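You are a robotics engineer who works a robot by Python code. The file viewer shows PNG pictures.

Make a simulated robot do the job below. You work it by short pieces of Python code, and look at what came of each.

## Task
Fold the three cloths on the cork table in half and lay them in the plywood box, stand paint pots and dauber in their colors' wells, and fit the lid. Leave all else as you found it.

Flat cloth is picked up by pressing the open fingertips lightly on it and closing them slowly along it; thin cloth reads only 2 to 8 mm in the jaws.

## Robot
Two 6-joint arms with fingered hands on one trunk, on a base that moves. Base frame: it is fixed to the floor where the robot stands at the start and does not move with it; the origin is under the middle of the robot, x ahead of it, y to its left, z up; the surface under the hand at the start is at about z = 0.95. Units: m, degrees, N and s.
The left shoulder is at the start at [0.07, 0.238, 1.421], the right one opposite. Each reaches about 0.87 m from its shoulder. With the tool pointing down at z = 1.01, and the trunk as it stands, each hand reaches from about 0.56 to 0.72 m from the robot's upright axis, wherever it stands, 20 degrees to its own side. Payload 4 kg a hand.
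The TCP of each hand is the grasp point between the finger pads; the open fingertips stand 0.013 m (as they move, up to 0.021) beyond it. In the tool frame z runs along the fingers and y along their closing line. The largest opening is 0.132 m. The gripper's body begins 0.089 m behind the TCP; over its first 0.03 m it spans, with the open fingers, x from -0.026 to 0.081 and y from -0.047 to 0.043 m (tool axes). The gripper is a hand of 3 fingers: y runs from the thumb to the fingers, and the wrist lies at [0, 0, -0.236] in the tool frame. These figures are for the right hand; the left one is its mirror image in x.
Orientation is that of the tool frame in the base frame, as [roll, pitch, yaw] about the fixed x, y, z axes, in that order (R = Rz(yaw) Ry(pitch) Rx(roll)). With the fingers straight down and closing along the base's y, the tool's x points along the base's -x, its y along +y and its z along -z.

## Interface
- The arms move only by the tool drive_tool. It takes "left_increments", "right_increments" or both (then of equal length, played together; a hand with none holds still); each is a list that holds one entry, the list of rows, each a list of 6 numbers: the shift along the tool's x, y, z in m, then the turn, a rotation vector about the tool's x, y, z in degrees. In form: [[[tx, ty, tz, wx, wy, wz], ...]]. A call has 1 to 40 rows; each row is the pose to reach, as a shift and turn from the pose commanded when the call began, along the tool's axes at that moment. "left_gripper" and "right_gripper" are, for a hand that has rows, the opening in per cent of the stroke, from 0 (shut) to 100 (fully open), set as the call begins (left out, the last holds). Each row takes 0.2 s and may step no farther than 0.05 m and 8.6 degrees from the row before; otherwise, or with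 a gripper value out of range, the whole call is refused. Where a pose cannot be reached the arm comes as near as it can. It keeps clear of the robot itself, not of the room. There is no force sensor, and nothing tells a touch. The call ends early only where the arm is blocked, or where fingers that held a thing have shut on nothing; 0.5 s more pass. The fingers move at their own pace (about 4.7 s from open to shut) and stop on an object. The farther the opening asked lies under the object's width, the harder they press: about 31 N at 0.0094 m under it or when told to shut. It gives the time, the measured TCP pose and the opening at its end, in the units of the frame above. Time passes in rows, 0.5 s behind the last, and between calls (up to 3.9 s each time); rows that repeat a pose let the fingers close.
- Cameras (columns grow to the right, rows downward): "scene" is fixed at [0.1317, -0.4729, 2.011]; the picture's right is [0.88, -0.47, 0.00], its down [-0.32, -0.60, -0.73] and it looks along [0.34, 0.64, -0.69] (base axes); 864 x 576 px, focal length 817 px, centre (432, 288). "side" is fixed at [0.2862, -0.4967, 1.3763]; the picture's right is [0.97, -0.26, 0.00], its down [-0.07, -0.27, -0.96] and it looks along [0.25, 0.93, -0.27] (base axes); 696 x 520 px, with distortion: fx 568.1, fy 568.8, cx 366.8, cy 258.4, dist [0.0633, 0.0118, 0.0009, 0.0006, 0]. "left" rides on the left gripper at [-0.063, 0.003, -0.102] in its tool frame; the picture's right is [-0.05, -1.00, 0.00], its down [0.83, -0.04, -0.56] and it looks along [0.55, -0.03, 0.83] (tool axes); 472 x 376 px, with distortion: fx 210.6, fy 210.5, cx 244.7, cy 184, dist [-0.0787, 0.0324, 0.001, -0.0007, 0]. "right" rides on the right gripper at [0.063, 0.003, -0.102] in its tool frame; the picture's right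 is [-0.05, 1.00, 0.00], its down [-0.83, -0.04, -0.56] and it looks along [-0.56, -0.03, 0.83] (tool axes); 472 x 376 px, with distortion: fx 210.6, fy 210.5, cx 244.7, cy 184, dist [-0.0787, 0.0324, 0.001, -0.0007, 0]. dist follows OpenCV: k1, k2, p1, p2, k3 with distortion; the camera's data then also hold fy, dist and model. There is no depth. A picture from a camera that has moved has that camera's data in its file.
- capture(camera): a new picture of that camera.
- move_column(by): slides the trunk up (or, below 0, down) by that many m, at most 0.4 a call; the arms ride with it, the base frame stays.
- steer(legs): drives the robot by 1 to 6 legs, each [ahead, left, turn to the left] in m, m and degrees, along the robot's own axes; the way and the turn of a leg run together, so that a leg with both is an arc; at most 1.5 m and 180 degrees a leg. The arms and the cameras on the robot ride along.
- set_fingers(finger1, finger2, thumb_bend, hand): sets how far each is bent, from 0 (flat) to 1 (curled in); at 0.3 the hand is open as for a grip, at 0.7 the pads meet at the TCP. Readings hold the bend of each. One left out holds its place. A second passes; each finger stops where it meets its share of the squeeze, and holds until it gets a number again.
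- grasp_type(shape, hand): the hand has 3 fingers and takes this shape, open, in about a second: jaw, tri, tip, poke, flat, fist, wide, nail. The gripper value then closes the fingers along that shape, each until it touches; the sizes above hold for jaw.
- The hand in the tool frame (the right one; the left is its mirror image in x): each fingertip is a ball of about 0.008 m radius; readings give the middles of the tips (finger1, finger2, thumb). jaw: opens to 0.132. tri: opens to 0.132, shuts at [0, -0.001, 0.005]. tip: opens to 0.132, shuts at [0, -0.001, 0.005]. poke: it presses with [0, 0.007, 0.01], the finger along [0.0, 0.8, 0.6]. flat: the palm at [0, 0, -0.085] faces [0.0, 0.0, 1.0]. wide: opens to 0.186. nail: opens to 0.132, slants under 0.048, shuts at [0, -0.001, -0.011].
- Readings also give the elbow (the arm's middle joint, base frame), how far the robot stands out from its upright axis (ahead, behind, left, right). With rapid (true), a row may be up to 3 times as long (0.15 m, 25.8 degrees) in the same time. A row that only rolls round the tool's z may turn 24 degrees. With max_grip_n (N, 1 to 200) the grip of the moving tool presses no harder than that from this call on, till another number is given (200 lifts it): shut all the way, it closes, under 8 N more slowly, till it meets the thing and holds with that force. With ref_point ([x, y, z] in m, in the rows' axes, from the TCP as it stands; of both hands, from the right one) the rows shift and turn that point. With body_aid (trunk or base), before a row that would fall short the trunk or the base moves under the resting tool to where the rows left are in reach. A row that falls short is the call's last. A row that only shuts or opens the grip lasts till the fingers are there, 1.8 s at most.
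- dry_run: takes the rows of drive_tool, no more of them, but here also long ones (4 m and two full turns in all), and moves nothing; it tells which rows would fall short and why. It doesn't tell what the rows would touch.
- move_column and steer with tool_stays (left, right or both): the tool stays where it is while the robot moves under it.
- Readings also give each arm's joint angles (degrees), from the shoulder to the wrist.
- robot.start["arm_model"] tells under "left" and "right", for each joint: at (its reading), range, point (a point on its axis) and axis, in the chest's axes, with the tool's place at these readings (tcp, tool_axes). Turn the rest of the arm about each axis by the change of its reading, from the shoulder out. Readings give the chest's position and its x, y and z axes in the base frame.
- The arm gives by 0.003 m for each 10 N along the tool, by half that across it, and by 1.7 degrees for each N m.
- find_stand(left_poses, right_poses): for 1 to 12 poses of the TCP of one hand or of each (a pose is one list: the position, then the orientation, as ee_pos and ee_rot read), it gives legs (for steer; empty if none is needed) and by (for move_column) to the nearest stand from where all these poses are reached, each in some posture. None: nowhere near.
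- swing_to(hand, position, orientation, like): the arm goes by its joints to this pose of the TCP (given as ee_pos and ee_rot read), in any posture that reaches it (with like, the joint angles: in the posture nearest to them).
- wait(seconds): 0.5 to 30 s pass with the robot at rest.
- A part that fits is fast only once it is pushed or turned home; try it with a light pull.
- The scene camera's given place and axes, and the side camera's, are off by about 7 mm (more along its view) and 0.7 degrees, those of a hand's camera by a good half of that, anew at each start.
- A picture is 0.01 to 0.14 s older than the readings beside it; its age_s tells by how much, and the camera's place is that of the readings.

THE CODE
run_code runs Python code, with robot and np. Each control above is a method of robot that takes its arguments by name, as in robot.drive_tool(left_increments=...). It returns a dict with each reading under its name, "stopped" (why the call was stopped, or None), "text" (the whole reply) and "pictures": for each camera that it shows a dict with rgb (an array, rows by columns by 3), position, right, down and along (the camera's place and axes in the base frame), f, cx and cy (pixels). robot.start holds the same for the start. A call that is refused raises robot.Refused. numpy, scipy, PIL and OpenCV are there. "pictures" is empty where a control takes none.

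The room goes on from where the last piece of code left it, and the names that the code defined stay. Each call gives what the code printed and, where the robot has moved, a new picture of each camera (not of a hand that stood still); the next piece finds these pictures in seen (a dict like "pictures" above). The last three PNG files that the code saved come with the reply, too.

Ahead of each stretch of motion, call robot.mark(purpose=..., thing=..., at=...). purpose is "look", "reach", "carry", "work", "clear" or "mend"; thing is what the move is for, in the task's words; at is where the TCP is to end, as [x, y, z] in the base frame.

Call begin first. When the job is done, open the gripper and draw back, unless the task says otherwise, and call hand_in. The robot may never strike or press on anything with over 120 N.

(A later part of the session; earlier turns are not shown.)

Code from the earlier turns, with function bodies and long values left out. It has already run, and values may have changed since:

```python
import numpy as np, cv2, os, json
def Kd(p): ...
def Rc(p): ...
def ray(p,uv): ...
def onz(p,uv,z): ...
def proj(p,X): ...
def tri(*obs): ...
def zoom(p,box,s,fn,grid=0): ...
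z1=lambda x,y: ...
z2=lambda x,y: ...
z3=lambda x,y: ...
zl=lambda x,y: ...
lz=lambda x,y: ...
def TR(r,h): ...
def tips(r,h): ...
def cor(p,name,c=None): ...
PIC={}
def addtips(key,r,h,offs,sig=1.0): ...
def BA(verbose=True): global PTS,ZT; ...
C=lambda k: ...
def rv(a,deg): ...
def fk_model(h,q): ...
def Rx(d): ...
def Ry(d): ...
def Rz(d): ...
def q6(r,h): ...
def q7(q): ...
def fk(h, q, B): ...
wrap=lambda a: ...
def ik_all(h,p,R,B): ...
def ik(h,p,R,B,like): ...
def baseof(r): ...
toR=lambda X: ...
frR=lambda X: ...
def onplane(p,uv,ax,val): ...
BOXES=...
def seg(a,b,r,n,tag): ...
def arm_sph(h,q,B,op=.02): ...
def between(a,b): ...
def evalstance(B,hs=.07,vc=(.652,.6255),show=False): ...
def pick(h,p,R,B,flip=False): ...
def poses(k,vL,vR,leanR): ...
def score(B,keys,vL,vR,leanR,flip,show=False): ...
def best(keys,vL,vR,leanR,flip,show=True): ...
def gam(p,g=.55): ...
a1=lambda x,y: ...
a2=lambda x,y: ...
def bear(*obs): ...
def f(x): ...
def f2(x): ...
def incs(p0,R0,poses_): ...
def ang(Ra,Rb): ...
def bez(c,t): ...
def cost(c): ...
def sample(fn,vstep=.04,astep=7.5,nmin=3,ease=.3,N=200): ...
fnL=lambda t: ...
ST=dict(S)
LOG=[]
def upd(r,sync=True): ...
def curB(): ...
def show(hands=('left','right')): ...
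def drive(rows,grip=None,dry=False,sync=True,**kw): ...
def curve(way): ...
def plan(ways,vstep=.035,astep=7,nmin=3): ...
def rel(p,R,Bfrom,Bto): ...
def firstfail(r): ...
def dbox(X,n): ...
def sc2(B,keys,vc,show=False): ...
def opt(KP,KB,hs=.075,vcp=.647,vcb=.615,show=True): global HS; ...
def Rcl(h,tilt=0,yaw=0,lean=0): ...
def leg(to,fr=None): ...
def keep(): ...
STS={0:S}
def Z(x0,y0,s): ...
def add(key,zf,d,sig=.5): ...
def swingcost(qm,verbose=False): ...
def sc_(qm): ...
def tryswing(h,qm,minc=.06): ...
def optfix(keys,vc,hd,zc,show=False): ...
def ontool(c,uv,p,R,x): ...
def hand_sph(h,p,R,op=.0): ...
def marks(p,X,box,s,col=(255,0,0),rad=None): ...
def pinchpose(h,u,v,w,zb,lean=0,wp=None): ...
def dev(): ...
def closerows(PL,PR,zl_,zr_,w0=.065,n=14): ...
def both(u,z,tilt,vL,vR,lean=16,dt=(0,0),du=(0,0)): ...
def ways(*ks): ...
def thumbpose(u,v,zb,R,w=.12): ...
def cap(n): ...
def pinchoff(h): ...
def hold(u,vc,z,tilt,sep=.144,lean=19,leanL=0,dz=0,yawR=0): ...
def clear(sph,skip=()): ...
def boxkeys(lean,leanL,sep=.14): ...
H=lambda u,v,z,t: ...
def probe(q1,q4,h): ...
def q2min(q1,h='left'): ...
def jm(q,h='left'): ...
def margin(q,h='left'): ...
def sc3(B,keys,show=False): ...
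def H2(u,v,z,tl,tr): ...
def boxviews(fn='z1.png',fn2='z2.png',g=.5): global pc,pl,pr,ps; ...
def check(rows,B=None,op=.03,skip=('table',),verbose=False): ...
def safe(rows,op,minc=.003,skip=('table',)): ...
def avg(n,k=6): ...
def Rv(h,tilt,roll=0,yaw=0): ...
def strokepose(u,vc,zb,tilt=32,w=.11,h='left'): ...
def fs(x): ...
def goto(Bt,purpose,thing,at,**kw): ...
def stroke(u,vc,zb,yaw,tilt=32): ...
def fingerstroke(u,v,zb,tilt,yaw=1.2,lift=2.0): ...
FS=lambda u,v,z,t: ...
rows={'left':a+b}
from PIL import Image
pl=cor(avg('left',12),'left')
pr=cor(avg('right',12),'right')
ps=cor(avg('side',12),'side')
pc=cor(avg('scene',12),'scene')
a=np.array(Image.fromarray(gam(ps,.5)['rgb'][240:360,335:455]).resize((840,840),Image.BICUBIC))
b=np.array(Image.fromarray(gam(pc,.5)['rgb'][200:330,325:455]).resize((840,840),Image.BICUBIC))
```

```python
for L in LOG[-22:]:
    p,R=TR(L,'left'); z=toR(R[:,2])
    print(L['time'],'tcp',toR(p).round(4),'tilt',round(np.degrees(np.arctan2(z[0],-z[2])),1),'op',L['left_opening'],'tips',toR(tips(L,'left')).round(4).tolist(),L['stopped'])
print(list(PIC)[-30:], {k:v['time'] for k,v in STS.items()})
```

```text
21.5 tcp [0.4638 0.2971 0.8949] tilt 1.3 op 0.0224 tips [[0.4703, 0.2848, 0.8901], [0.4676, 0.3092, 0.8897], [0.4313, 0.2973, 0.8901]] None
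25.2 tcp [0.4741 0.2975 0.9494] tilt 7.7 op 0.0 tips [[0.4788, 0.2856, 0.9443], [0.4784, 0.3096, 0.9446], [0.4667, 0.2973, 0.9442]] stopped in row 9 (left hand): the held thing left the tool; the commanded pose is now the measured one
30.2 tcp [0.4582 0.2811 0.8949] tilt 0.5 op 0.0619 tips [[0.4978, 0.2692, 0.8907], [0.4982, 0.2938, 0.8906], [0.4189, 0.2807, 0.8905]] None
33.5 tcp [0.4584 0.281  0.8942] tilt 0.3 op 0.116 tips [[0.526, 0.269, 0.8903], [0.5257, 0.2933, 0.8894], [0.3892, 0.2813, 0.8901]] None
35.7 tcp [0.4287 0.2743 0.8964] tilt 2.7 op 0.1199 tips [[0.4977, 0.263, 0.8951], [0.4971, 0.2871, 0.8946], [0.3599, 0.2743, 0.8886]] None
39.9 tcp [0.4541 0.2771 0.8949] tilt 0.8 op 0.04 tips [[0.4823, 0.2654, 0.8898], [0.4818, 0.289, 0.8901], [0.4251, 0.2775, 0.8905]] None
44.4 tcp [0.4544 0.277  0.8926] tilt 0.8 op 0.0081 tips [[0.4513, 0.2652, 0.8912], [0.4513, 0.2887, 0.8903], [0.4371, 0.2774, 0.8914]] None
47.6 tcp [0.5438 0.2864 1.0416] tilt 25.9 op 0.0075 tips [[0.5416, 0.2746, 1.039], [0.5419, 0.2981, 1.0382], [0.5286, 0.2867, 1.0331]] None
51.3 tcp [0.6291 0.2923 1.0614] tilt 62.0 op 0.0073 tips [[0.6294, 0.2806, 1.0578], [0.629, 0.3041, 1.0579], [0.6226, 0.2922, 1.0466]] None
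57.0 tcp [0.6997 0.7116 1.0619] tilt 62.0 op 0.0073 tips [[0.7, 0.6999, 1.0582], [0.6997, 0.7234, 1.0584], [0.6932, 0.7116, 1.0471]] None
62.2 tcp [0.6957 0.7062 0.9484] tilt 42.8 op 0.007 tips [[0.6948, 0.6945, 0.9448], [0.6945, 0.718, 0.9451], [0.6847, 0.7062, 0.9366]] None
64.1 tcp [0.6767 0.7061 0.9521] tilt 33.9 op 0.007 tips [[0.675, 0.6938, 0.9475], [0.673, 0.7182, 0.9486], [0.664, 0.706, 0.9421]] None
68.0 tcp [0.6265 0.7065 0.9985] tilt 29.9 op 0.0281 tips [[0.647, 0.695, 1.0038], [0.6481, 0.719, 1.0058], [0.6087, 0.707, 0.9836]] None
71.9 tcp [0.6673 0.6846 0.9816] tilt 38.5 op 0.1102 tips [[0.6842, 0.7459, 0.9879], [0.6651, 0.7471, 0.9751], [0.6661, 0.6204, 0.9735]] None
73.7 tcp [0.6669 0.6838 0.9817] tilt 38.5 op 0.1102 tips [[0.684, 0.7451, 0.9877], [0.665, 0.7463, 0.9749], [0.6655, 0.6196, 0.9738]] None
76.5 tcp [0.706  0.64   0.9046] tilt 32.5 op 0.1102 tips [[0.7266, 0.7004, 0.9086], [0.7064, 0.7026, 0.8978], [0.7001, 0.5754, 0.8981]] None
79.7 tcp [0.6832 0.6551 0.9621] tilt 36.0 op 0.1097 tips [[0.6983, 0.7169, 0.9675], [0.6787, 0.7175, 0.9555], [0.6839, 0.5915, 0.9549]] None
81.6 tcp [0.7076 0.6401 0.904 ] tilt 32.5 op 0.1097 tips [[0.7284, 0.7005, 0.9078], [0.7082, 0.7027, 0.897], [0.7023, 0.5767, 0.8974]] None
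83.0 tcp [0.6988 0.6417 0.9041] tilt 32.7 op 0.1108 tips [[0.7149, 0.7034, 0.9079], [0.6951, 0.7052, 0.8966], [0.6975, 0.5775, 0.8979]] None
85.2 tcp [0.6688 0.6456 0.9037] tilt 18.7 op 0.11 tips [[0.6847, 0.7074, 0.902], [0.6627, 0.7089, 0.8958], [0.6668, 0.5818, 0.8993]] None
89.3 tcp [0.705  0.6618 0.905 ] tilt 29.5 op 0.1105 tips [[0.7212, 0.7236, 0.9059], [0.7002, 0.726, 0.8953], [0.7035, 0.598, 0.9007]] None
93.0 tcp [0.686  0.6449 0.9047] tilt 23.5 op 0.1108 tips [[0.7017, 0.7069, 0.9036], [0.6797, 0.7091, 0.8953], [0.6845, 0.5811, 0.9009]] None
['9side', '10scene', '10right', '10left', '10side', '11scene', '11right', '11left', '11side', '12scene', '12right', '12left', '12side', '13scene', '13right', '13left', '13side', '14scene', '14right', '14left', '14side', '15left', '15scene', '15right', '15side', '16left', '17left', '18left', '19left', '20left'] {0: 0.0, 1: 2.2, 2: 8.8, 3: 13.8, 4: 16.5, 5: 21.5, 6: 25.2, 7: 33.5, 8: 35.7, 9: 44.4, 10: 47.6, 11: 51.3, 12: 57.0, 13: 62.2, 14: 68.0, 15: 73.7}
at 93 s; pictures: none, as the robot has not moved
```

```python
ims=[]
def topview(p,z=.889,ur=(.6,.78),vr=(.77,.5),s=2500):
    us=np.arange(ur[1],ur[0],-1/s); vs=np.arange(vr[0],vr[1],-1/s)
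    U,V=np.meshgrid(us,vs,indexing='ij'); X=frR(np.c_[U.ravel(),V.ravel(),np.full(U.size,z)])
    uv=proj(p,X).reshape(U.shape+(2,)).astype(np.float32)
    im=cv2.remap(p['rgb'],uv[...,0],uv[...,1],cv2.INTER_CUBIC)
    for u in np.arange(np.ceil(ur[0]*50)/50,ur[1],.02):
        y=int((ur[1]-u)*s); cv2.line(im,(0,y),(10,y),(255,255,0),1); cv2.putText(im,f'{u:.2f}',(12,y+4),0,.4,(255,255,0),1)
    for v in np.arange(np.ceil(vr[1]*50)/50,vr[0],.04):
        x=int((vr[0]-v)*s); cv2.line(im,(x,0),(x,10),(255,255,0),1); cv2.putText(im,f'{v:.2f}',(x-14,22),0,.4,(255,255,0),1)
    return im
for k in ['15left','16left','17left','18left','19left','20left']:
    p=C(k); im=topview(gam(p,.55)); cv2.putText(im,k+str(toR(p['position']).round(3)),(200,440),0,.5,(255,255,255),1); ims.append(im)
Image.fromarray(np.vstack([np.hstack(ims[:3]),np.hstack(ims[3:])])).save('z1.png')
Image.fromarray(topview(gam(pl,.55),s=5000)).save('z2.png')
```

```text
at 93 s; pictures: z2.png
```

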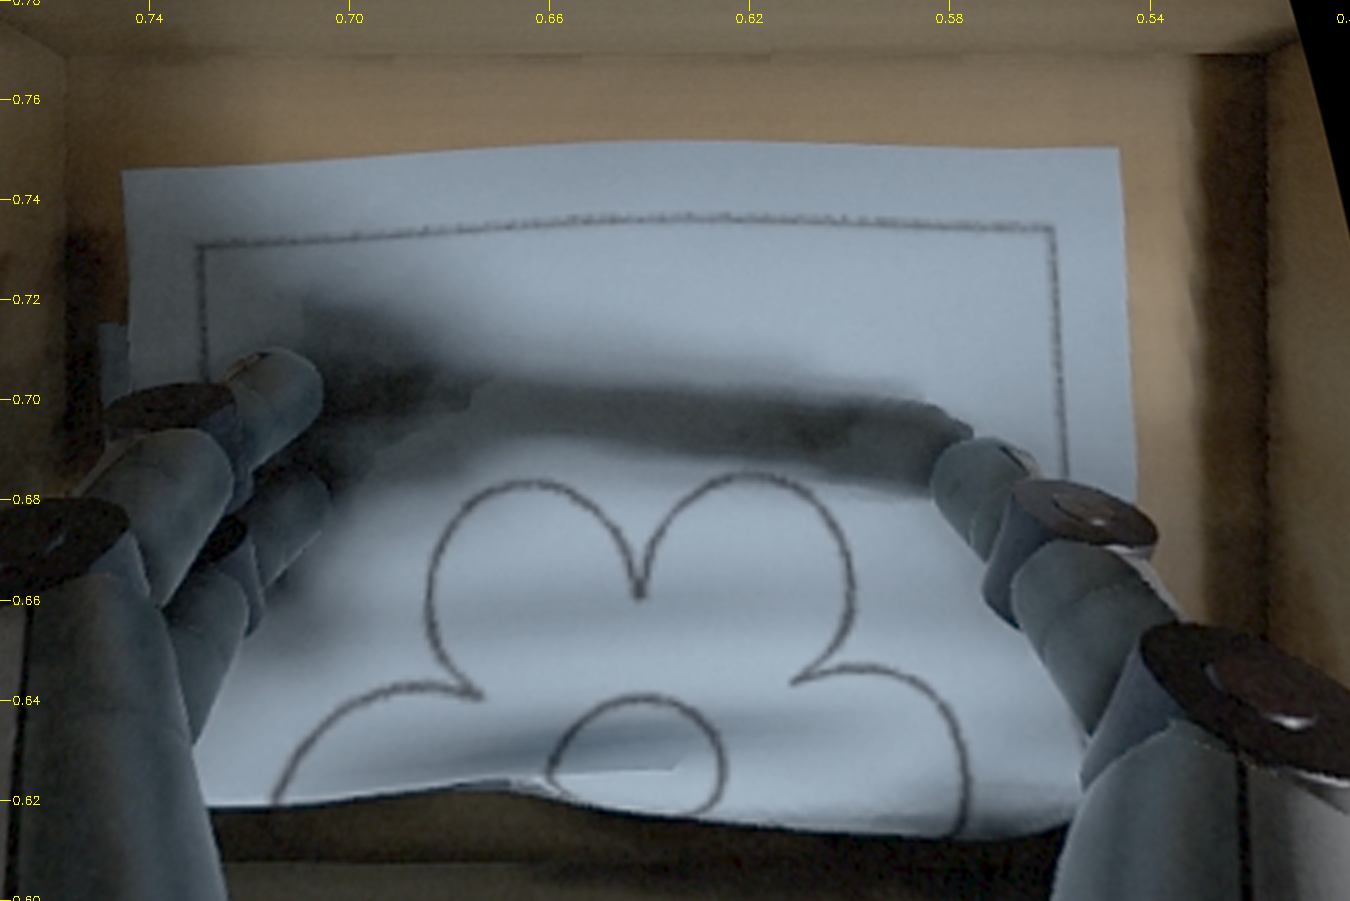

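View /tmp/z1.png

```text
The path /tmp/z1.png does not exist. Please provide a valid path.
```

```python
import os; print(os.getcwd())
im=np.vstack([np.hstack(ims[:3]),np.hstack(ims[3:])]); print(im.shape)
Image.fromarray(np.vstack([np.hstack(ims[0:2]),np.hstack(ims[2:4]),np.hstack(ims[4:6])])).save('z3.png')
```

```text
/workdir/runs/start0
(902, 2025, 3)
at 93 s; pictures: z3.png
```

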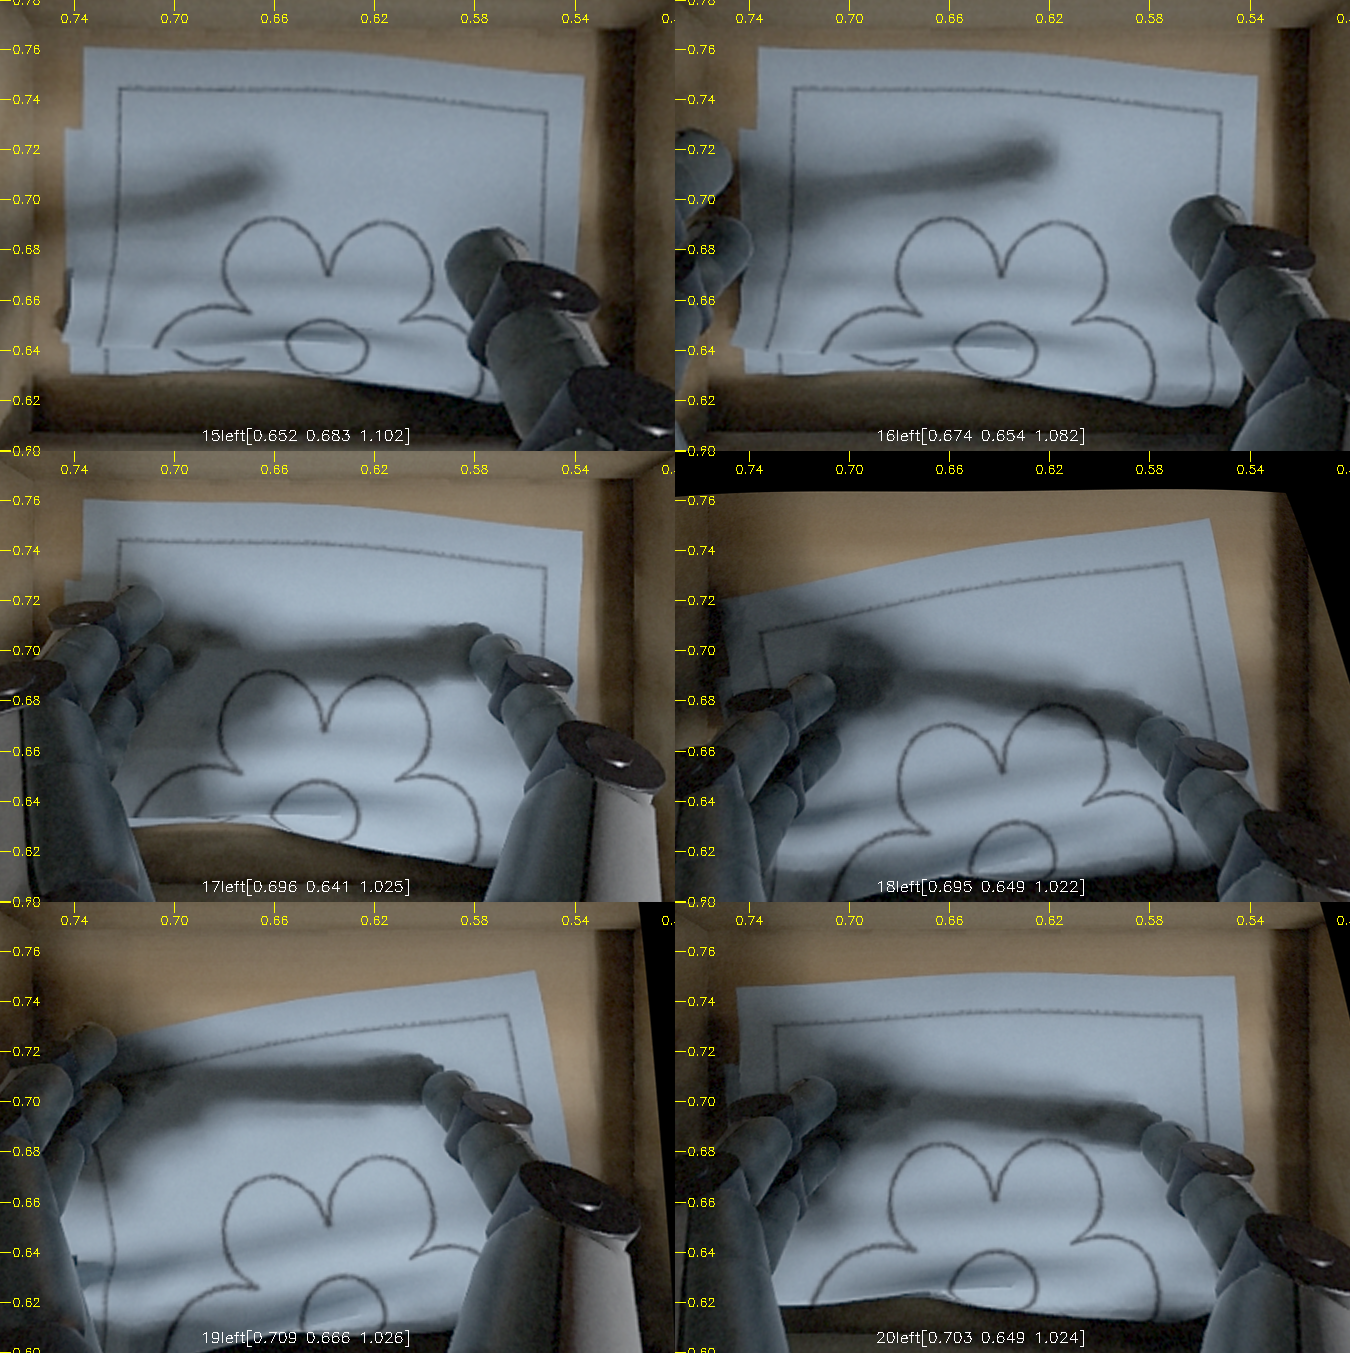

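```python
B0=curB(); print(B0)
def each(sph,skip=('table',)):
    o={}
    for n in BOXES:
        if n in skip: continue
        c=clear(sph,[m for m in BOXES if m!=n])
        if c[0]<.03: o[n]=(c[0],c[2])
    return o
print('now',each(arm_sph('left',q6(ST,'left'),B0,.11)))
for du,dv,dh,dz in [(.055,0,0,0),(.055,-.02,0,0),(.055,-.01,0,-.03),(.03,-.01,-6,0)]:
    B=B0+np.r_[frR([du,dv,0])[:2],dh,dz]; print('stand',du,dv,dh,dz)
    for u,z,t in[(.737,.905,23.5),(.737,.893,22.5),(.706,.893,21)]:
        p,R=FS(u,.705,z,t); q=pick('left',p,R,B)
        print('  ',u,z,t,None if q is None else (q.round(0),each(arm_sph('left',q,B,.11))))
```

```text
[-0.0637  0.4018 15.337   1.2397]
now {'shelf': (0.0206, 'wrist')}
stand 0.055 0 0 0
   0.737 0.905 23.5 (array([ 68., -13.,  24.,  -3., -69.,  86.]), {'shelf': (0.012, 'wrist'), 'back': (-0.0005, 'cam'), 'bback': (0.0012, 'tip'), 'br2': (0.0095, 'wrist')})
   0.737 0.893 22.5 None
   0.706 0.893 21 (array([ 58., -14.,  42.,  -5., -79.,  85.]), {'shelf': (0.02, 'wrist'), 'back': (0.0247, 'cam'), 'br2': (0.0282, 'wrist')})
stand 0.055 -0.02 0 0
   0.737 0.905 23.5 (array([ 68., -12.,  23.,  -2., -69.,  84.]), {'shelf': (0.0117, 'wrist'), 'back': (-0.0005, 'cam'), 'bback': (0.0012, 'tip'), 'br2': (0.009, 'wrist')})
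   0.737 0.893 22.5 None
   0.706 0.893 21 (array([ 58., -12.,  42.,  -3., -79.,  83.]), {'shelf': (0.0198, 'wrist'), 'back': (0.0247, 'cam'), 'br2': (0.0278, 'wrist')})
stand 0.055 -0.01 0 -0.03
   0.737 0.905 23.5 (array([ 68., -13.,  29.,  -3., -74.,  85.]), {'shelf': (0.0118, 'wrist'), 'back': (-0.0005, 'cam'), 'bback': (0.0012, 'tip'), 'br2': (0.0092, 'wrist')})
   0.737 0.893 22.5 (array([ 71., -12.,  22.,  -2., -71.,  85.]), {'shelf': (0.0223, 'wrist'), 'back': (-0.0028, 'cam'), 'bback': (0.001, 'tip'), 'br2': (0.0153, 'wrist')})
   0.706 0.893 21 (array([ 59., -13.,  45.,  -4., -84.,  84.]), {'shelf': (0.0199, 'wrist'), 'back': (0.0247, 'cam'), 'br2': (0.028, 'wrist')})
stand 0.03 -0.01 -6 0
   0.737 0.905 23.5 (array([ 68.,  -6.,  25.,  -0., -69.,  85.]), {'shelf': (0.0119, 'wrist'), 'back': (-0.0005, 'cam'), 'bback': (0.0012, 'tip'), 'br2': (0.0093, 'wrist')})
   0.737 0.893 22.5 None
   0.706 0.893 21 (array([ 58.,  -6.,  42.,  -1., -79.,  85.]), {'shelf': (0.02, 'wrist'), 'back': (0.0247, 'cam'), 'br2': (0.0282, 'wrist')})
at 93 s; pictures: none, as the robot has not moved
```

```python
for k,v in ST.items(): print(k,':',v)
print(toR(np.r_[curB()[:2],0]))
for L in LOG: 
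    print(L['time'],L['robot x, y, heading'],[v for k,v in L.items() if 'stands' in k or 'out' in k])
```

```text
pe=uint8)}, 'right': {'position': array([ 0.5569, -0.0442,  1.0885]), 'right': array([ 0.051 ,  0.9987, -0.0028]), 'down': array([ 0.8314, -0.0408,  0.5542]), 'along': array([ 0.5533, -0.0306, -0.8324]), 'f': 210.6, 'cx': 244.7, 'cy': 184.0, 'fy': 210.5, 'dist': array([-0.0787,  0.0324,  0.001 , -0.0007,  0.    ]), 'model': 'radial', 'age_s': 0.046, 'rgb': array([[[101, 110, 119],
        [100, 109, 119],
        [ 97, 106, 116],
        ...,
        [163, 169, 169],
        [163, 169, 169],
        [165, 171, 170]],

       [[ 99, 109, 117],
        [ 98, 108, 117],
        [ 97, 107, 116],
        ...,
        [164, 170, 169],
        [164, 170, 170],
        [164, 169, 170]],

       [[ 99, 108, 117],
        [ 98, 108, 117],
        [ 98, 108, 117],
        ...,
        [164, 170, 169],
        [164, 169, 168],
        [163, 168, 169]],

       ...,

       [[100,  96,  86],
        [ 99,  95,  85],
        [ 99,  95,  85],
        ...,
        [ 31,  32,  33],
        [ 30,  32,  32],
        [ 31,  33,  34]],

       [[ 99,  95,  86],
        [100,  96,  86],
        [ 99,  95,  85],
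        ...,
        [ 32,  33,  34],
        [ 32,  33,  34],
        [ 32,  33,  34]],

       [[100,  96,  87],
        [101,  97,  88],
        [100,  96,  87],
        ...,
        [ 32,  33,  34],
        [ 31,  33,  34],
        [ 33,  33,  35]]], shape=(376, 472, 3), dtype=uint8)}, 'left': {'position': array([0.4665, 0.4732, 1.4317]), 'right': array([ 0.0513, -0.9986,  0.0052]), 'down': array([-0.8291, -0.0397,  0.5577]), 'along': array([-0.5567, -0.033 , -0.8301]), 'f': 210.6, 'cx': 244.7, 'cy': 184.0, 'fy': 210.5, 'dist': array([-0.0787,  0.0324,  0.001 , -0.0007,  0.    ]), 'model': 'radial', 'age_s': 0.016, 'rgb': array([[[ 97,  91,  87],
        [ 94,  86,  83],
        [ 92,  82,  80],
        ...,
        [154, 153, 151],
        [150, 149, 149],
        [146, 143, 143]],

       [[ 96,  91,  89],
        [ 95,  87,  85],
        [ 91,  83,  82],
        ...,
        [148, 148, 148],
        [150, 148, 147],
        [147, 145, 143]],

       [[ 96,  91,  88],
        [ 96,  92,  87],
        [ 97,  91,  89],
        ...,
        [150, 147, 147],
        [153, 151, 149],
        [146, 143, 141]],

       ...,

       [[ 36,  26,  21],
        [ 32,  23,  19],
        [ 33,  21,  17],
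        ...,
        [ 41,  41,  34],
        [ 47,  48,  40],
        [ 45,  45,  38]],

       [[ 33,  23,  18],
        [ 32,  21,  20],
        [ 35,  23,  21],
        ...,
        [ 41,  38,  33],
        [ 43,  43,  36],
        [ 46,  44,  40]],

       [[ 39,  30,  21],
        [ 32,  24,  18],
        [ 35,  23,  19],
        ...,
        [ 41,  40,  32],
        [ 40,  38,  33],
        [ 41,  40,  35]]], shape=(376, 472, 3), dtype=uint8)}, 'side': {'position': array([ 0.2862, -0.4967,  1.3763]), 'right': array([ 0.9667, -0.2559,  0.    ]), 'down': array([-0.0702, -0.2652, -0.9616]), 'along': array([ 0.2461,  0.9296, -0.2743]), 'f': 568.1, 'cx': 366.8, 'cy': 258.4, 'fy': 568.8, 'dist': array([0.0633, 0.0118, 0.0009, 0.0006, 0.    ]), 'model': 'radial', 'age_s': 0.027, 'rgb': array([[[ 58,  63,  58],
        [ 59,  63,  58],
        [ 59,  62,  58],
        ...,
        [151, 143, 133],
        [153, 144, 134],
        [154, 144, 134]],

       [[ 59,  63,  58],
        [ 59,  63,  57],
        [ 58,  62,  57],
        ...,
        [153, 143, 133],
        [153, 143, 133],
        [154, 144, 133]],

       [[ 59,  64,  58],
        [ 58,  62,  56],
        [ 59,  63,  57],
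        ...,
        [153, 143, 133],
        [153, 143, 133],
        [154, 144, 134]],

       ...,

       [[ 36,  25,  17],
        [ 37,  25,  17],
        [ 37,  25,  17],
        ...,
        [124, 115, 108],
        [125, 115, 108],
        [126, 115, 108]],

       [[ 37,  25,  18],
        [ 36,  24,  17],
        [ 37,  25,  18],
        ...,
        [126, 117, 110],
        [127, 117, 110],
        [127, 117, 110]],

       [[ 38,  26,  18],
        [ 38,  25,  18],
        [ 38,  24,  19],
        ...,
        [130, 121, 113],
        [129, 119, 112],
        [129, 120, 113]]], shape=(520, 696, 3), dtype=uint8)}}
arm_model : {'left': {'at': [4.73, 117.52, 0.0, 106.66, -62.15, 86.92, -75.37], 'range': [[-66.0, 170.0], [-23.0, 147.0], [0.0, 0.0], [2.0, 144.0], [-164.0, 164.0], [-115.0, 115.0], [-172.0, 172.0]], 'point': [[0.0663, 0.1656, 0.0009], [0.0663, 0.2354, 0.001], [0.0626, 0.3206, 0.0454], [0.0836, 0.5195, 0.1516], [0.1885, 0.5192, 0.1604], [0.3957, 0.4647, 0.1495], [0.3958, 0.4647, 0.0945]], 'axis': [[0.0, -1.0, -0.0016], [0.9964, -0.0001, 0.0851], [0.0, 0.0, 0.0], [0.0754, 0.4635, -0.8829], [-0.9658, 0.2542, 0.0509], [0.2545, 0.9671, 0.0004], [-0.0028, 0.0004, 1.0]], 'slides': [False, False, False, False, False, False, False], 'tcp': [0.3963, 0.4646, -0.0869], 'tool_axes': [[-1.0, 0.0019, -0.0028], [0.0019, 1.0, -0.0004], [0.0028, -0.0004, -1.0]]}, 'right': {'at': [46.64, -19.48, 0.0, 44.99, -13.23, -93.12, -76.34], 'range': [[-66.0, 170.0], [-23.0, 147.0], [0.0, 0.0], [2.0, 144.0], [-164.0, 164.0], [-115.0, 115.0], [-172.0, 172.0]], 'point': [[0.0664, -0.1701, 0.0003], [0.0664, -0.2399, 0.0002], [0.1324, -0.2077, -0.0618], [0.3071, -0.1327, -0.1847], [0.4051, -0.1018, -0.2078], [0.6131, -0.0513, -0.1951], [0.6134, -0.0512, -0.2501]], 'axis': [[0.0, -1.0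, -0.0016], [-0.6847, 0.0011, -0.7288], [0.0, 0.0, 0.0], [0.243, -0.9424, -0.2298], [0.97, 0.2357, 0.0592], [0.2362, -0.9717, -0.0013], [0.0042, 0.0024, -1.0]], 'slides': [False, False, False, False, False, False, False], 'tcp': [0.6141, -0.0507, -0.4314], 'tool_axes': [[-1.0, -0.0001, -0.0042], [-0.0001, 1.0, 0.0024], [0.0042, 0.0024, -1.0]]}}
left joints allow a turn about the tool's z of : [250.0, -80.0]
right joints allow a turn about the tool's z of : [150.0, -190.0]
stopped in row 9 (left hand) : the held thing left the tool; the commanded pose is now the measured one
[-0.0468  0.4041  0.    ]
2.2 [-0.1387, -0.0244, 22.7] [[0.66, 0.26, 0.6, 0.3]]
8.8 [-0.1386, -0.0244, 22.7] [[0.66, 0.26, 0.35, 0.31]]
13.8 [-0.1386, -0.0244, 22.7] [[160.0, -180.0], [140.0, -200.0], [0.75, 0.26, 0.3, 0.31]]
16.5 [-0.1386, -0.0244, 22.7] [[0.75, 0.26, 0.3, 0.31]]
18.2 [-0.1386, -0.0244, 22.7] [[160.0, -180.0], [140.0, -200.0], [0.75, 0.26, 0.3, 0.31]]
21.5 [-0.1385, -0.0244, 22.7] [[160.0, -180.0], [140.0, -200.0], [0.73, 0.26, 0.3, 0.31]]
25.2 [-0.1387, -0.0244, 22.7] [[160.0, -180.0], [140.0, -200.0], [0.73, 0.26, 0.3, 0.31]]
30.2 [-0.1386, -0.0244, 22.7] [[160.0, -180.0], [140.0, -200.0], [0.74, 0.26, 0.31, 0.31]]
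33.5 [-0.1386, -0.0244, 22.7] [[160.0, -180.0], [0.75, 0.26, 0.31, 0.31]]
35.7 [-0.1386, -0.0244, 22.7] [[160.0, -180.0], [140.0, -200.0], [0.72, 0.26, 0.31, 0.31]]
39.9 [-0.1386, -0.0244, 22.7] [[160.0, -180.0], [0.73, 0.26, 0.31, 0.31]]
44.4 [-0.1386, -0.0244, 22.7] [[160.0, -180.0], [0.71, 0.26, 0.31, 0.31]]
47.6 [-0.1386, -0.0244, 22.7] [[160.0, -180.0], [150.0, -190.0], [0.78, 0.26, 0.31, 0.31]]
51.3 [-0.1386, -0.0244, 22.7] [[160.0, -180.0], [160.0, -180.0], [0.85, 0.26, 0.31, 0.31]]
57.0 [-0.0847, 0.3972, 22.5] [[0.85, 0.25, 0.31, 0.31]]
62.2 [-0.0847, 0.3973, 22.5] [[160.0, -170.0], [150.0, -180.0], [0.84, 0.25, 0.31, 0.3]]
64.1 [-0.0847, 0.3973, 22.5] [[170.0, -170.0], [150.0, -190.0], [0.83, 0.25, 0.3, 0.3]]
68.0 [-0.0847, 0.3973, 22.5] [[160.0, -180.0], [150.0, -190.0], [0.8, 0.25, 0.31, 0.3]]
71.9 [-0.0847, 0.3973, 22.5] [[250.0, -90.0], [150.0, -190.0], [0.84, 0.25, 0.31, 0.3]]
73.7 [-0.0677, 0.3997, 15.5] [[0.8, 0.27, 0.3, 0.3]]
76.5 [-0.0678, 0.3997, 15.5] [[250.0, -90.0], [0.84, 0.27, 0.3, 0.3]]
79.7 [-0.0678, 0.3997, 15.5] [[250.0, -90.0], [0.81, 0.27, 0.3, 0.3]]
81.6 [-0.0678, 0.3997, 15.5] [[250.0, -90.0], [0.84, 0.27, 0.3, 0.3]]
83.0 [-0.0677, 0.3997, 15.5] [[250.0, -80.0], [0.83, 0.27, 0.3, 0.3]]
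85.2 [-0.0678, 0.3997, 15.5] [[260.0, -80.0], [0.8, 0.27, 0.3, 0.3]]
89.3 [-0.0678, 0.3997, 15.5] [[250.0, -80.0], [0.84, 0.27, 0.3, 0.3]]
93.0 [-0.0678, 0.3997, 15.5] [[250.0, -80.0], [0.81, 0.27, 0.3, 0.3]]
at 93 s; pictures: none, as the robot has not moved
```

```python
B0=curB(); BM=B0+np.r_[frR([.058,-.008,0])[:2],0,0]
for u,z,t in[(.731,.903,23.5),(.731,.893,23),(.704,.893,21)]:
    p,R=FS(u,.70,z,t); q=pick('left',p,R,BM)
    print('  ',u,z,t,None if q is None else (q.round(0),each(arm_sph('left',q,BM,.11))), 'cam corner u',toR(p+R@np.array([-.081,0,-.089])).round(4))
pR=(frR([.585,.418,.99]),Rcl('right',30,lean=18))
pL=FS(.669,.708,.906,25)
rows=plan({'left':[FS(.679,.709,.902,24.3),pL],'right':[pR]},vstep=.02,astep=5)
print(safe(rows,.11))
for h,(p,R) in (('left',pL),('right',pR)):
    q=pick(h,p,R,B0); 
    for f in(0,.33,.66,1): print(h,f,q.round(0),each(arm_sph(h,q,B0+(BM-B0)*f,.11 if h=='left' else .04)))
```

```text
0.731 0.903 23.5 (array([ 63., -13.,  34.,  -4., -73.,  85.]), {'shelf': (0.0138, 'wrist'), 'back': (0.0055, 'cam'), 'bback': (0.0072, 'tip'), 'br2': (0.0144, 'wrist')}) cam corner u [0.7755 0.6357 1.0266]
   0.731 0.893 23 (array([ 64., -13.,  30.,  -4., -71.,  85.]), {'shelf': (0.0231, 'wrist'), 'back': (0.0043, 'cam'), 'bback': (0.0071, 'tip'), 'br2': (0.0208, 'wrist')}) cam corner u [0.7766 0.6356 1.0162]
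   0.704 0.893 21 (array([ 56., -14.,  45.,  -5., -81.,  84.]), {'shelf': (0.0199, 'wrist'), 'back': (0.0267, 'cam'), 'br2': (0.0292, 'wrist')}) cam corner u [0.7538 0.636  1.0147]
  rows 4 {'left': [(0.0146, 'shelf', 'wrist', 2), (7.0, 3, array([ 58., -14.,  41.,  -5., -75.,  84.]))], 'right': [(0.0402, 'shelf', 'rings', 0), (0.7, 3, array([  29.,  -14.,  106.,   -3., -102.,   10.]))]} between (0.129, 'wrist', 'cam', 0)
True
left 0 [ 58. -14.  41.  -5. -75.  84.] {'shelf': (0.0153, 'wrist'), 'bfront': (0.0275, 'finger')}
left 0.33 [ 58. -14.  41.  -5. -75.  84.] {'shelf': (0.0133, 'wrist')}
left 0.66 [ 58. -14.  41.  -5. -75.  84.] {'shelf': (0.0133, 'wrist')}
left 1 [ 58. -14.  41.  -5. -75.  84.] {'shelf': (0.0133, 'wrist'), 'back': (0.0129, 'cam'), 'bback': (0.0115, 'tip'), 'br2': (0.0198, 'wrist')}
right 0 [  29.  -14.  106.   -3. -102.   10.] {}
right 0.33 [  29.  -14.  106.   -3. -102.   10.] {'bfront': (0.0262, 'tip')}
right 0.66 [  29.  -14.  106.   -3. -102.   10.] {'bfront': (0.0201, 'tip')}
right 1 [  29.  -14.  106.   -3. -102.   10.] {'shelf': (0.016, 'wrist'), 'bfront': (0.0229, 'tip')}
at 93 s; pictures: scene, side
```

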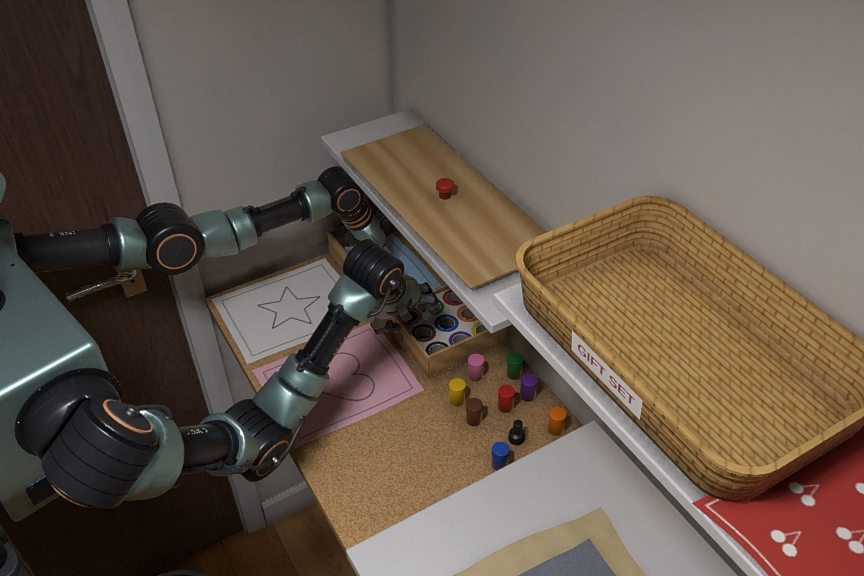

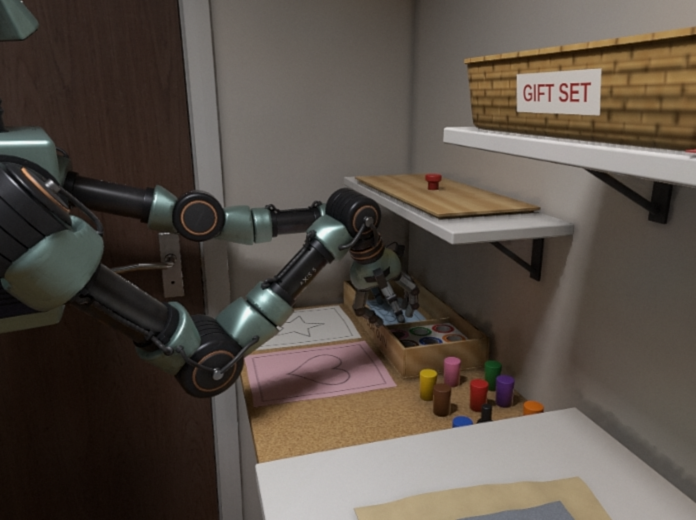

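```python
BM=B0+np.r_[frR([.054,-.008,0])[:2],0,0]
pR=(frR([.585,.405,.99]),Rcl('right',30,lean=18))
pL=FS(.672,.708,.906,25)
rows=plan({'left':[FS(.679,.709,.902,24.3),pL],'right':[pR]},vstep=.02,astep=5)
if safe(rows,.11):
    robot.mark(purpose='mend',thing='blue cloth',at=[float(x) for x in rel(*pL,B0,BM)[0]])
    drive(rows); show()
    goto(BM,'mend','blue cloth',rel(*pL,B0,BM)[0]); show(); dev()
    pl=cor(avg('left',8),'left'); Image.fromarray(topview(gam(pl,.55),s=5000)).save('z2.png')
```

```text
rows 4 {'left': [(0.0144, 'shelf', 'wrist', 2), (7.3, 3, array([ 60., -14.,  39.,  -5., -74.,  85.]))], 'right': [(0.0402, 'shelf', 'rings', 0), (3.2, 3, array([  29.,  -12.,  107.,   -0., -103.,   11.]))]} between (0.1307, 'wrist', 'cam', 0)
t 94.3 stopped None base [-0.0678, 0.3997, 15.5] chest [-0.0628  0.402  15.3315  1.2397]
  left room [0.6782 0.6453 0.9158] z-axis [ 0.42  -0.025 -0.907] y-axis [ 0.055  0.998 -0.002] open 0.1097 q [ 59.9 -13.6  39.1  -4.4 -74.6  84.5] tips [[-0.0112, 0.0626, 0.0063], [0.0119, 0.0622, 0.0057], [0.0, -0.0638, 0.0039]]
  right room [0.5849 0.4052 0.9897] z-axis [ 0.478  0.305 -0.824] y-axis [ 0.866 -0.003  0.501] open 0.0408 q [  29.1  -11.8  107.2   -0.9 -103.2   10.5] tips [[0.0121, 0.0276, 0.005], [-0.0118, 0.0278, 0.0048], [-0.0002, -0.0292, 0.004]]
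leg [0.04985981306352986, -0.019985594160361445, 0.005525598549416699]
t 95.9 stopped None base [-0.0119, 0.3947, 15.4] chest [-0.0092  0.3955 15.337   1.2397]
  left room [0.7316 0.6368 0.9159] z-axis [ 0.425 -0.026 -0.905] y-axis [ 0.054  0.999 -0.003] open 0.1097 q [ 59.4 -13.5  39.8  -4.4 -74.6  84.4] tips [[-0.0112, 0.0626, 0.0063], [0.012, 0.0631, 0.0058], [0.0, -0.0638, 0.0039]]
  right room [0.6379 0.3961 0.9904] z-axis [ 0.478  0.305 -0.824] y-axis [ 0.866 -0.004  0.501] open 0.0408 q [  29.1  -11.8  107.3   -0.9 -103.4   10.6] tips [[0.0121, 0.0276, 0.005], [-0.0118, 0.0278, 0.0048], [-0.0002, -0.0292, 0.004]]
   left meas-cmd mm [0. 0. 0.] deg [0. 0. 0.] tips [[0.7478, 0.6986, 0.9148], [0.7266, 0.7002, 0.9053], [0.7298, 0.573, 0.9126]]
   right meas-cmd mm [0. 0. 0.] deg [0. 0. 0.] tips [[0.6624, 0.4091, 1.0033], [0.6661, 0.3862, 0.9972], [0.6146, 0.3973, 0.9724]]
at 96 s; pictures: scene, right, left, side, z2.png
```

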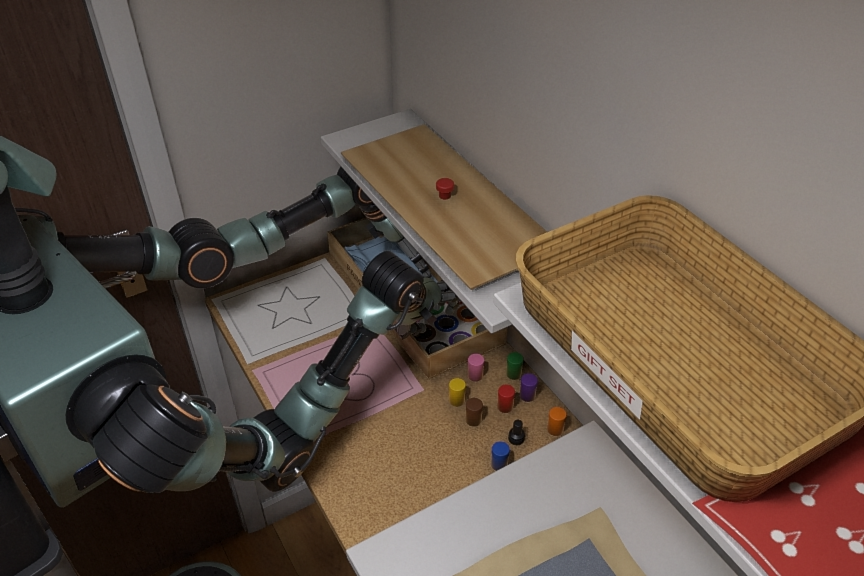

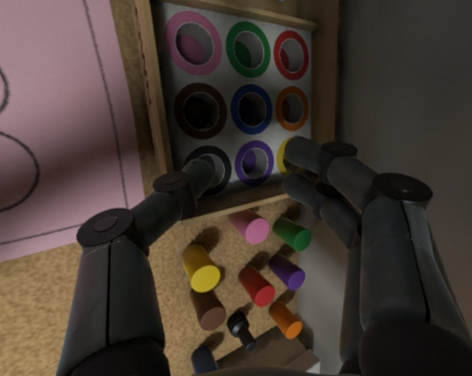

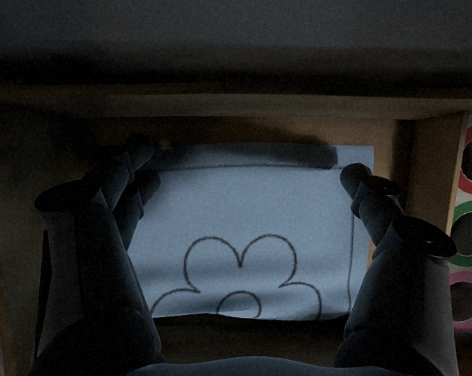

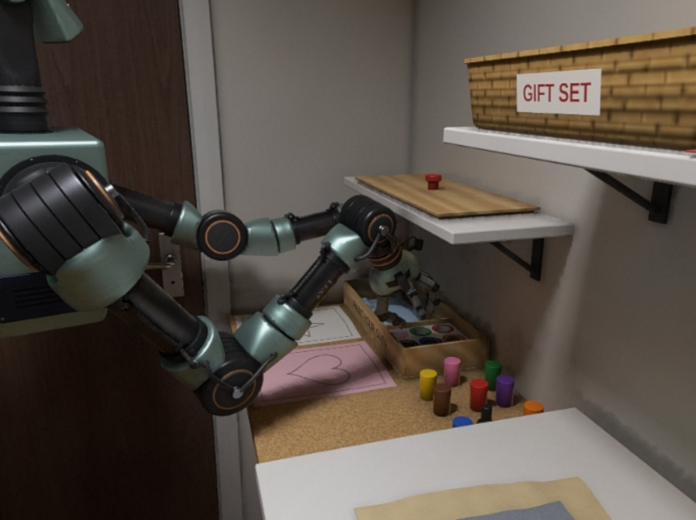

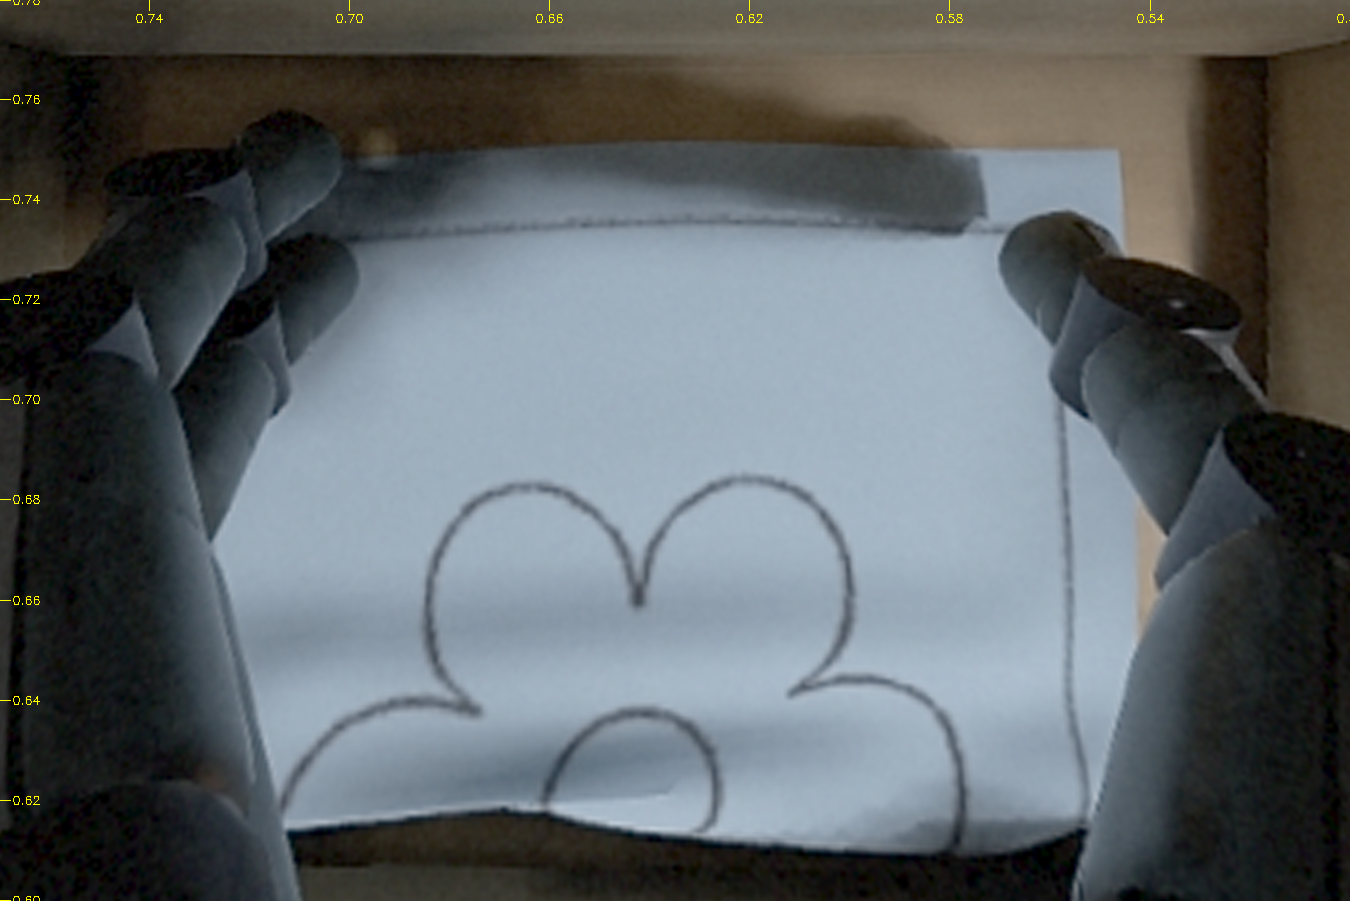

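```python
way=[FS(.7285,.698,.899,23.6),FS(.729,.697,.8925,23),FS(.728,.697,.892,22.8),FS(.722,.697,.892,22.3),FS(.714,.697,.892,21.7),FS(.707,.697,.8925,21.2),FS(.703,.697,.893,21)]
rows={'left':way}
if safe(rows,.11,minc=.002):
    robot.mark(purpose='mend',thing='blue cloth',at=[float(x) for x in way[-1][0]])
    drive(rows,sync=False); show(('left',)); dev()
    pl=cor(avg('left',8),'left'); Image.fromarray(topview(gam(pl,.55),s=5000)).save('z2.png')
```

```text
rows 7 {'left': [(0.0063, 'back', 'cam', 1), (6.5, 6, array([ 57., -14.,  43.,  -5., -80.,  84.]))]} between (0.1474, 'wrist', 'cam', 6)
t 97.7 stopped None base [-0.012, 0.3947, 15.4] chest [-0.0094  0.3951 15.337   1.2397]
  left room [0.7104 0.635  0.9047] z-axis [ 0.364 -0.019 -0.931] y-axis [0.057 0.998 0.002] open 0.111 q [ 56.9 -14.   43.5  -5.6 -79.6  84. ] tips [[-0.0112, 0.0626, 0.0063], [0.0121, 0.0649, 0.0058], [0.0, -0.0638, 0.0039]]
   left meas-cmd mm [1.3 0.8 2.1] deg [ 0.6 -0.4 -0.3] tips [[0.7267, 0.6968, 0.903], [0.705, 0.7003, 0.895], [0.7082, 0.5712, 0.901]]
   right meas-cmd mm [ 0.3 -0.1 -0.5] deg [-0.   0.1  0. ] tips [[0.6627, 0.409, 1.0028], [0.6664, 0.3861, 0.9967], [0.6149, 0.3972, 0.972]]
at 98 s; pictures: scene, left, side, z2.png
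```

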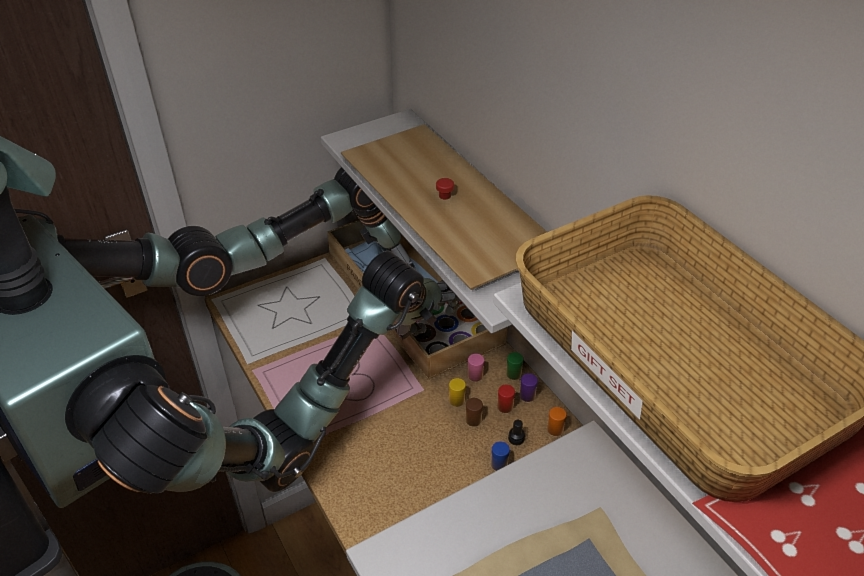

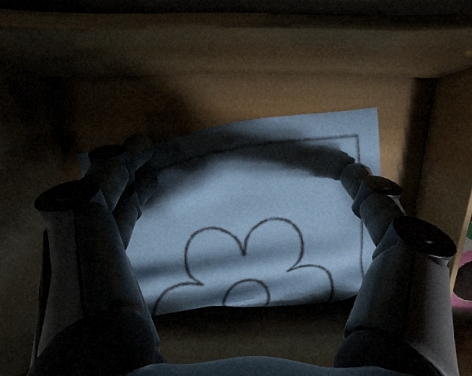

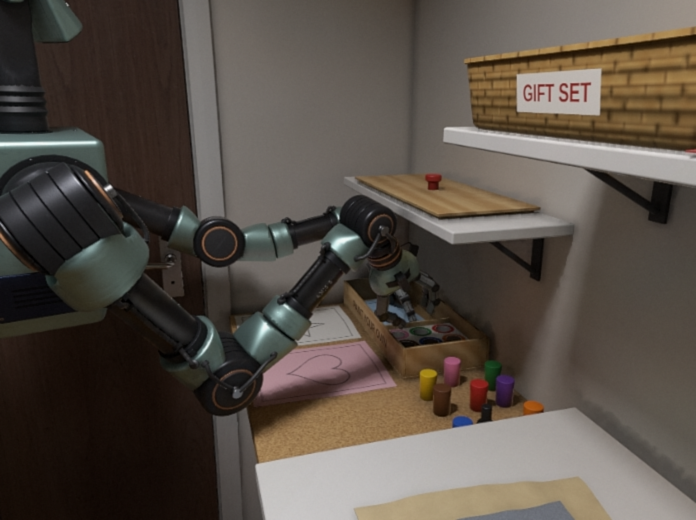

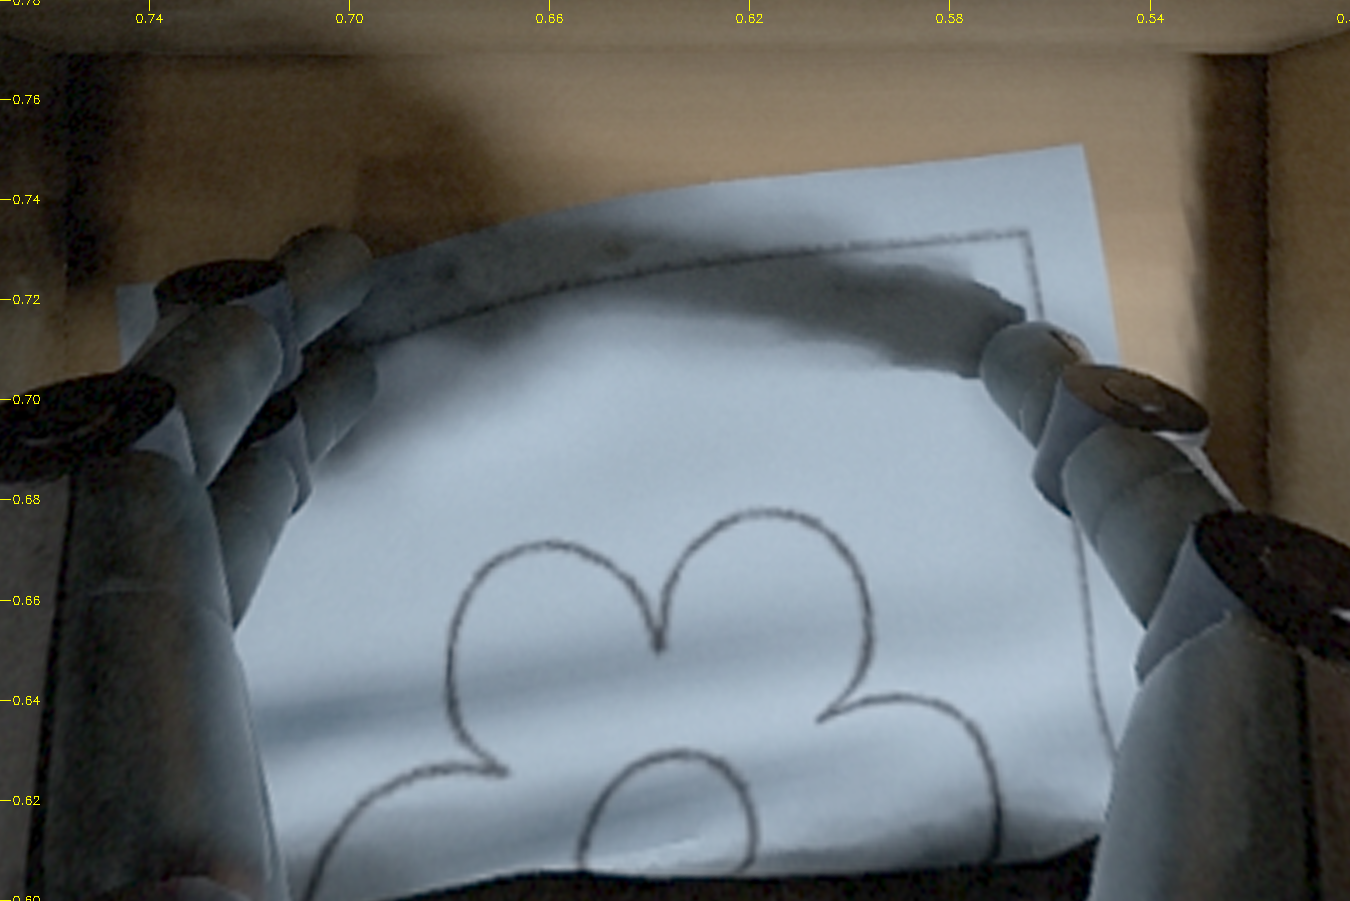

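```python
way=[FS(.703,.697,.902,23),FS(.695,.697,.928,32),FS(.672,.697,.972,41)]
rows=plan({'left':way},vstep=.025,astep=6)
if safe(rows,.11,minc=.004):
    robot.mark(purpose='clear',thing='blue cloth',at=[float(x) for x in way[-1][0]])
    drive(rows); show(('left',))
    pl=cor(avg('left',8),'left'); Image.fromarray(topview(gam(pl,.55),s=5000)).save('z2.png')
```

```text
rows 7 {'left': [(0.0071, 'shelf', 'wrist', 2), (-2.9, 6, array([ 36., -19.,  87.,  -9., -83.,  77.]))]} between (0.1405, 'finger', 'tip', 6)
DRY left hand would fall short: row 5, 6, 7 (row 5: the arm would meet the robot's body; short by 0.018 m and 3.0 degrees; the last pose is in reach with the trunk moved by -0.15 m; with body_aid the robot looks for a place from which the rows are in reach)
left fingertips at the last pose, as now bent (base frame): [[0.661, 0.724, 0.987], [0.642, 0.726, 0.972], [0.65, 0.598, 0.977]]
at 98 s; pictures: scene, side
```

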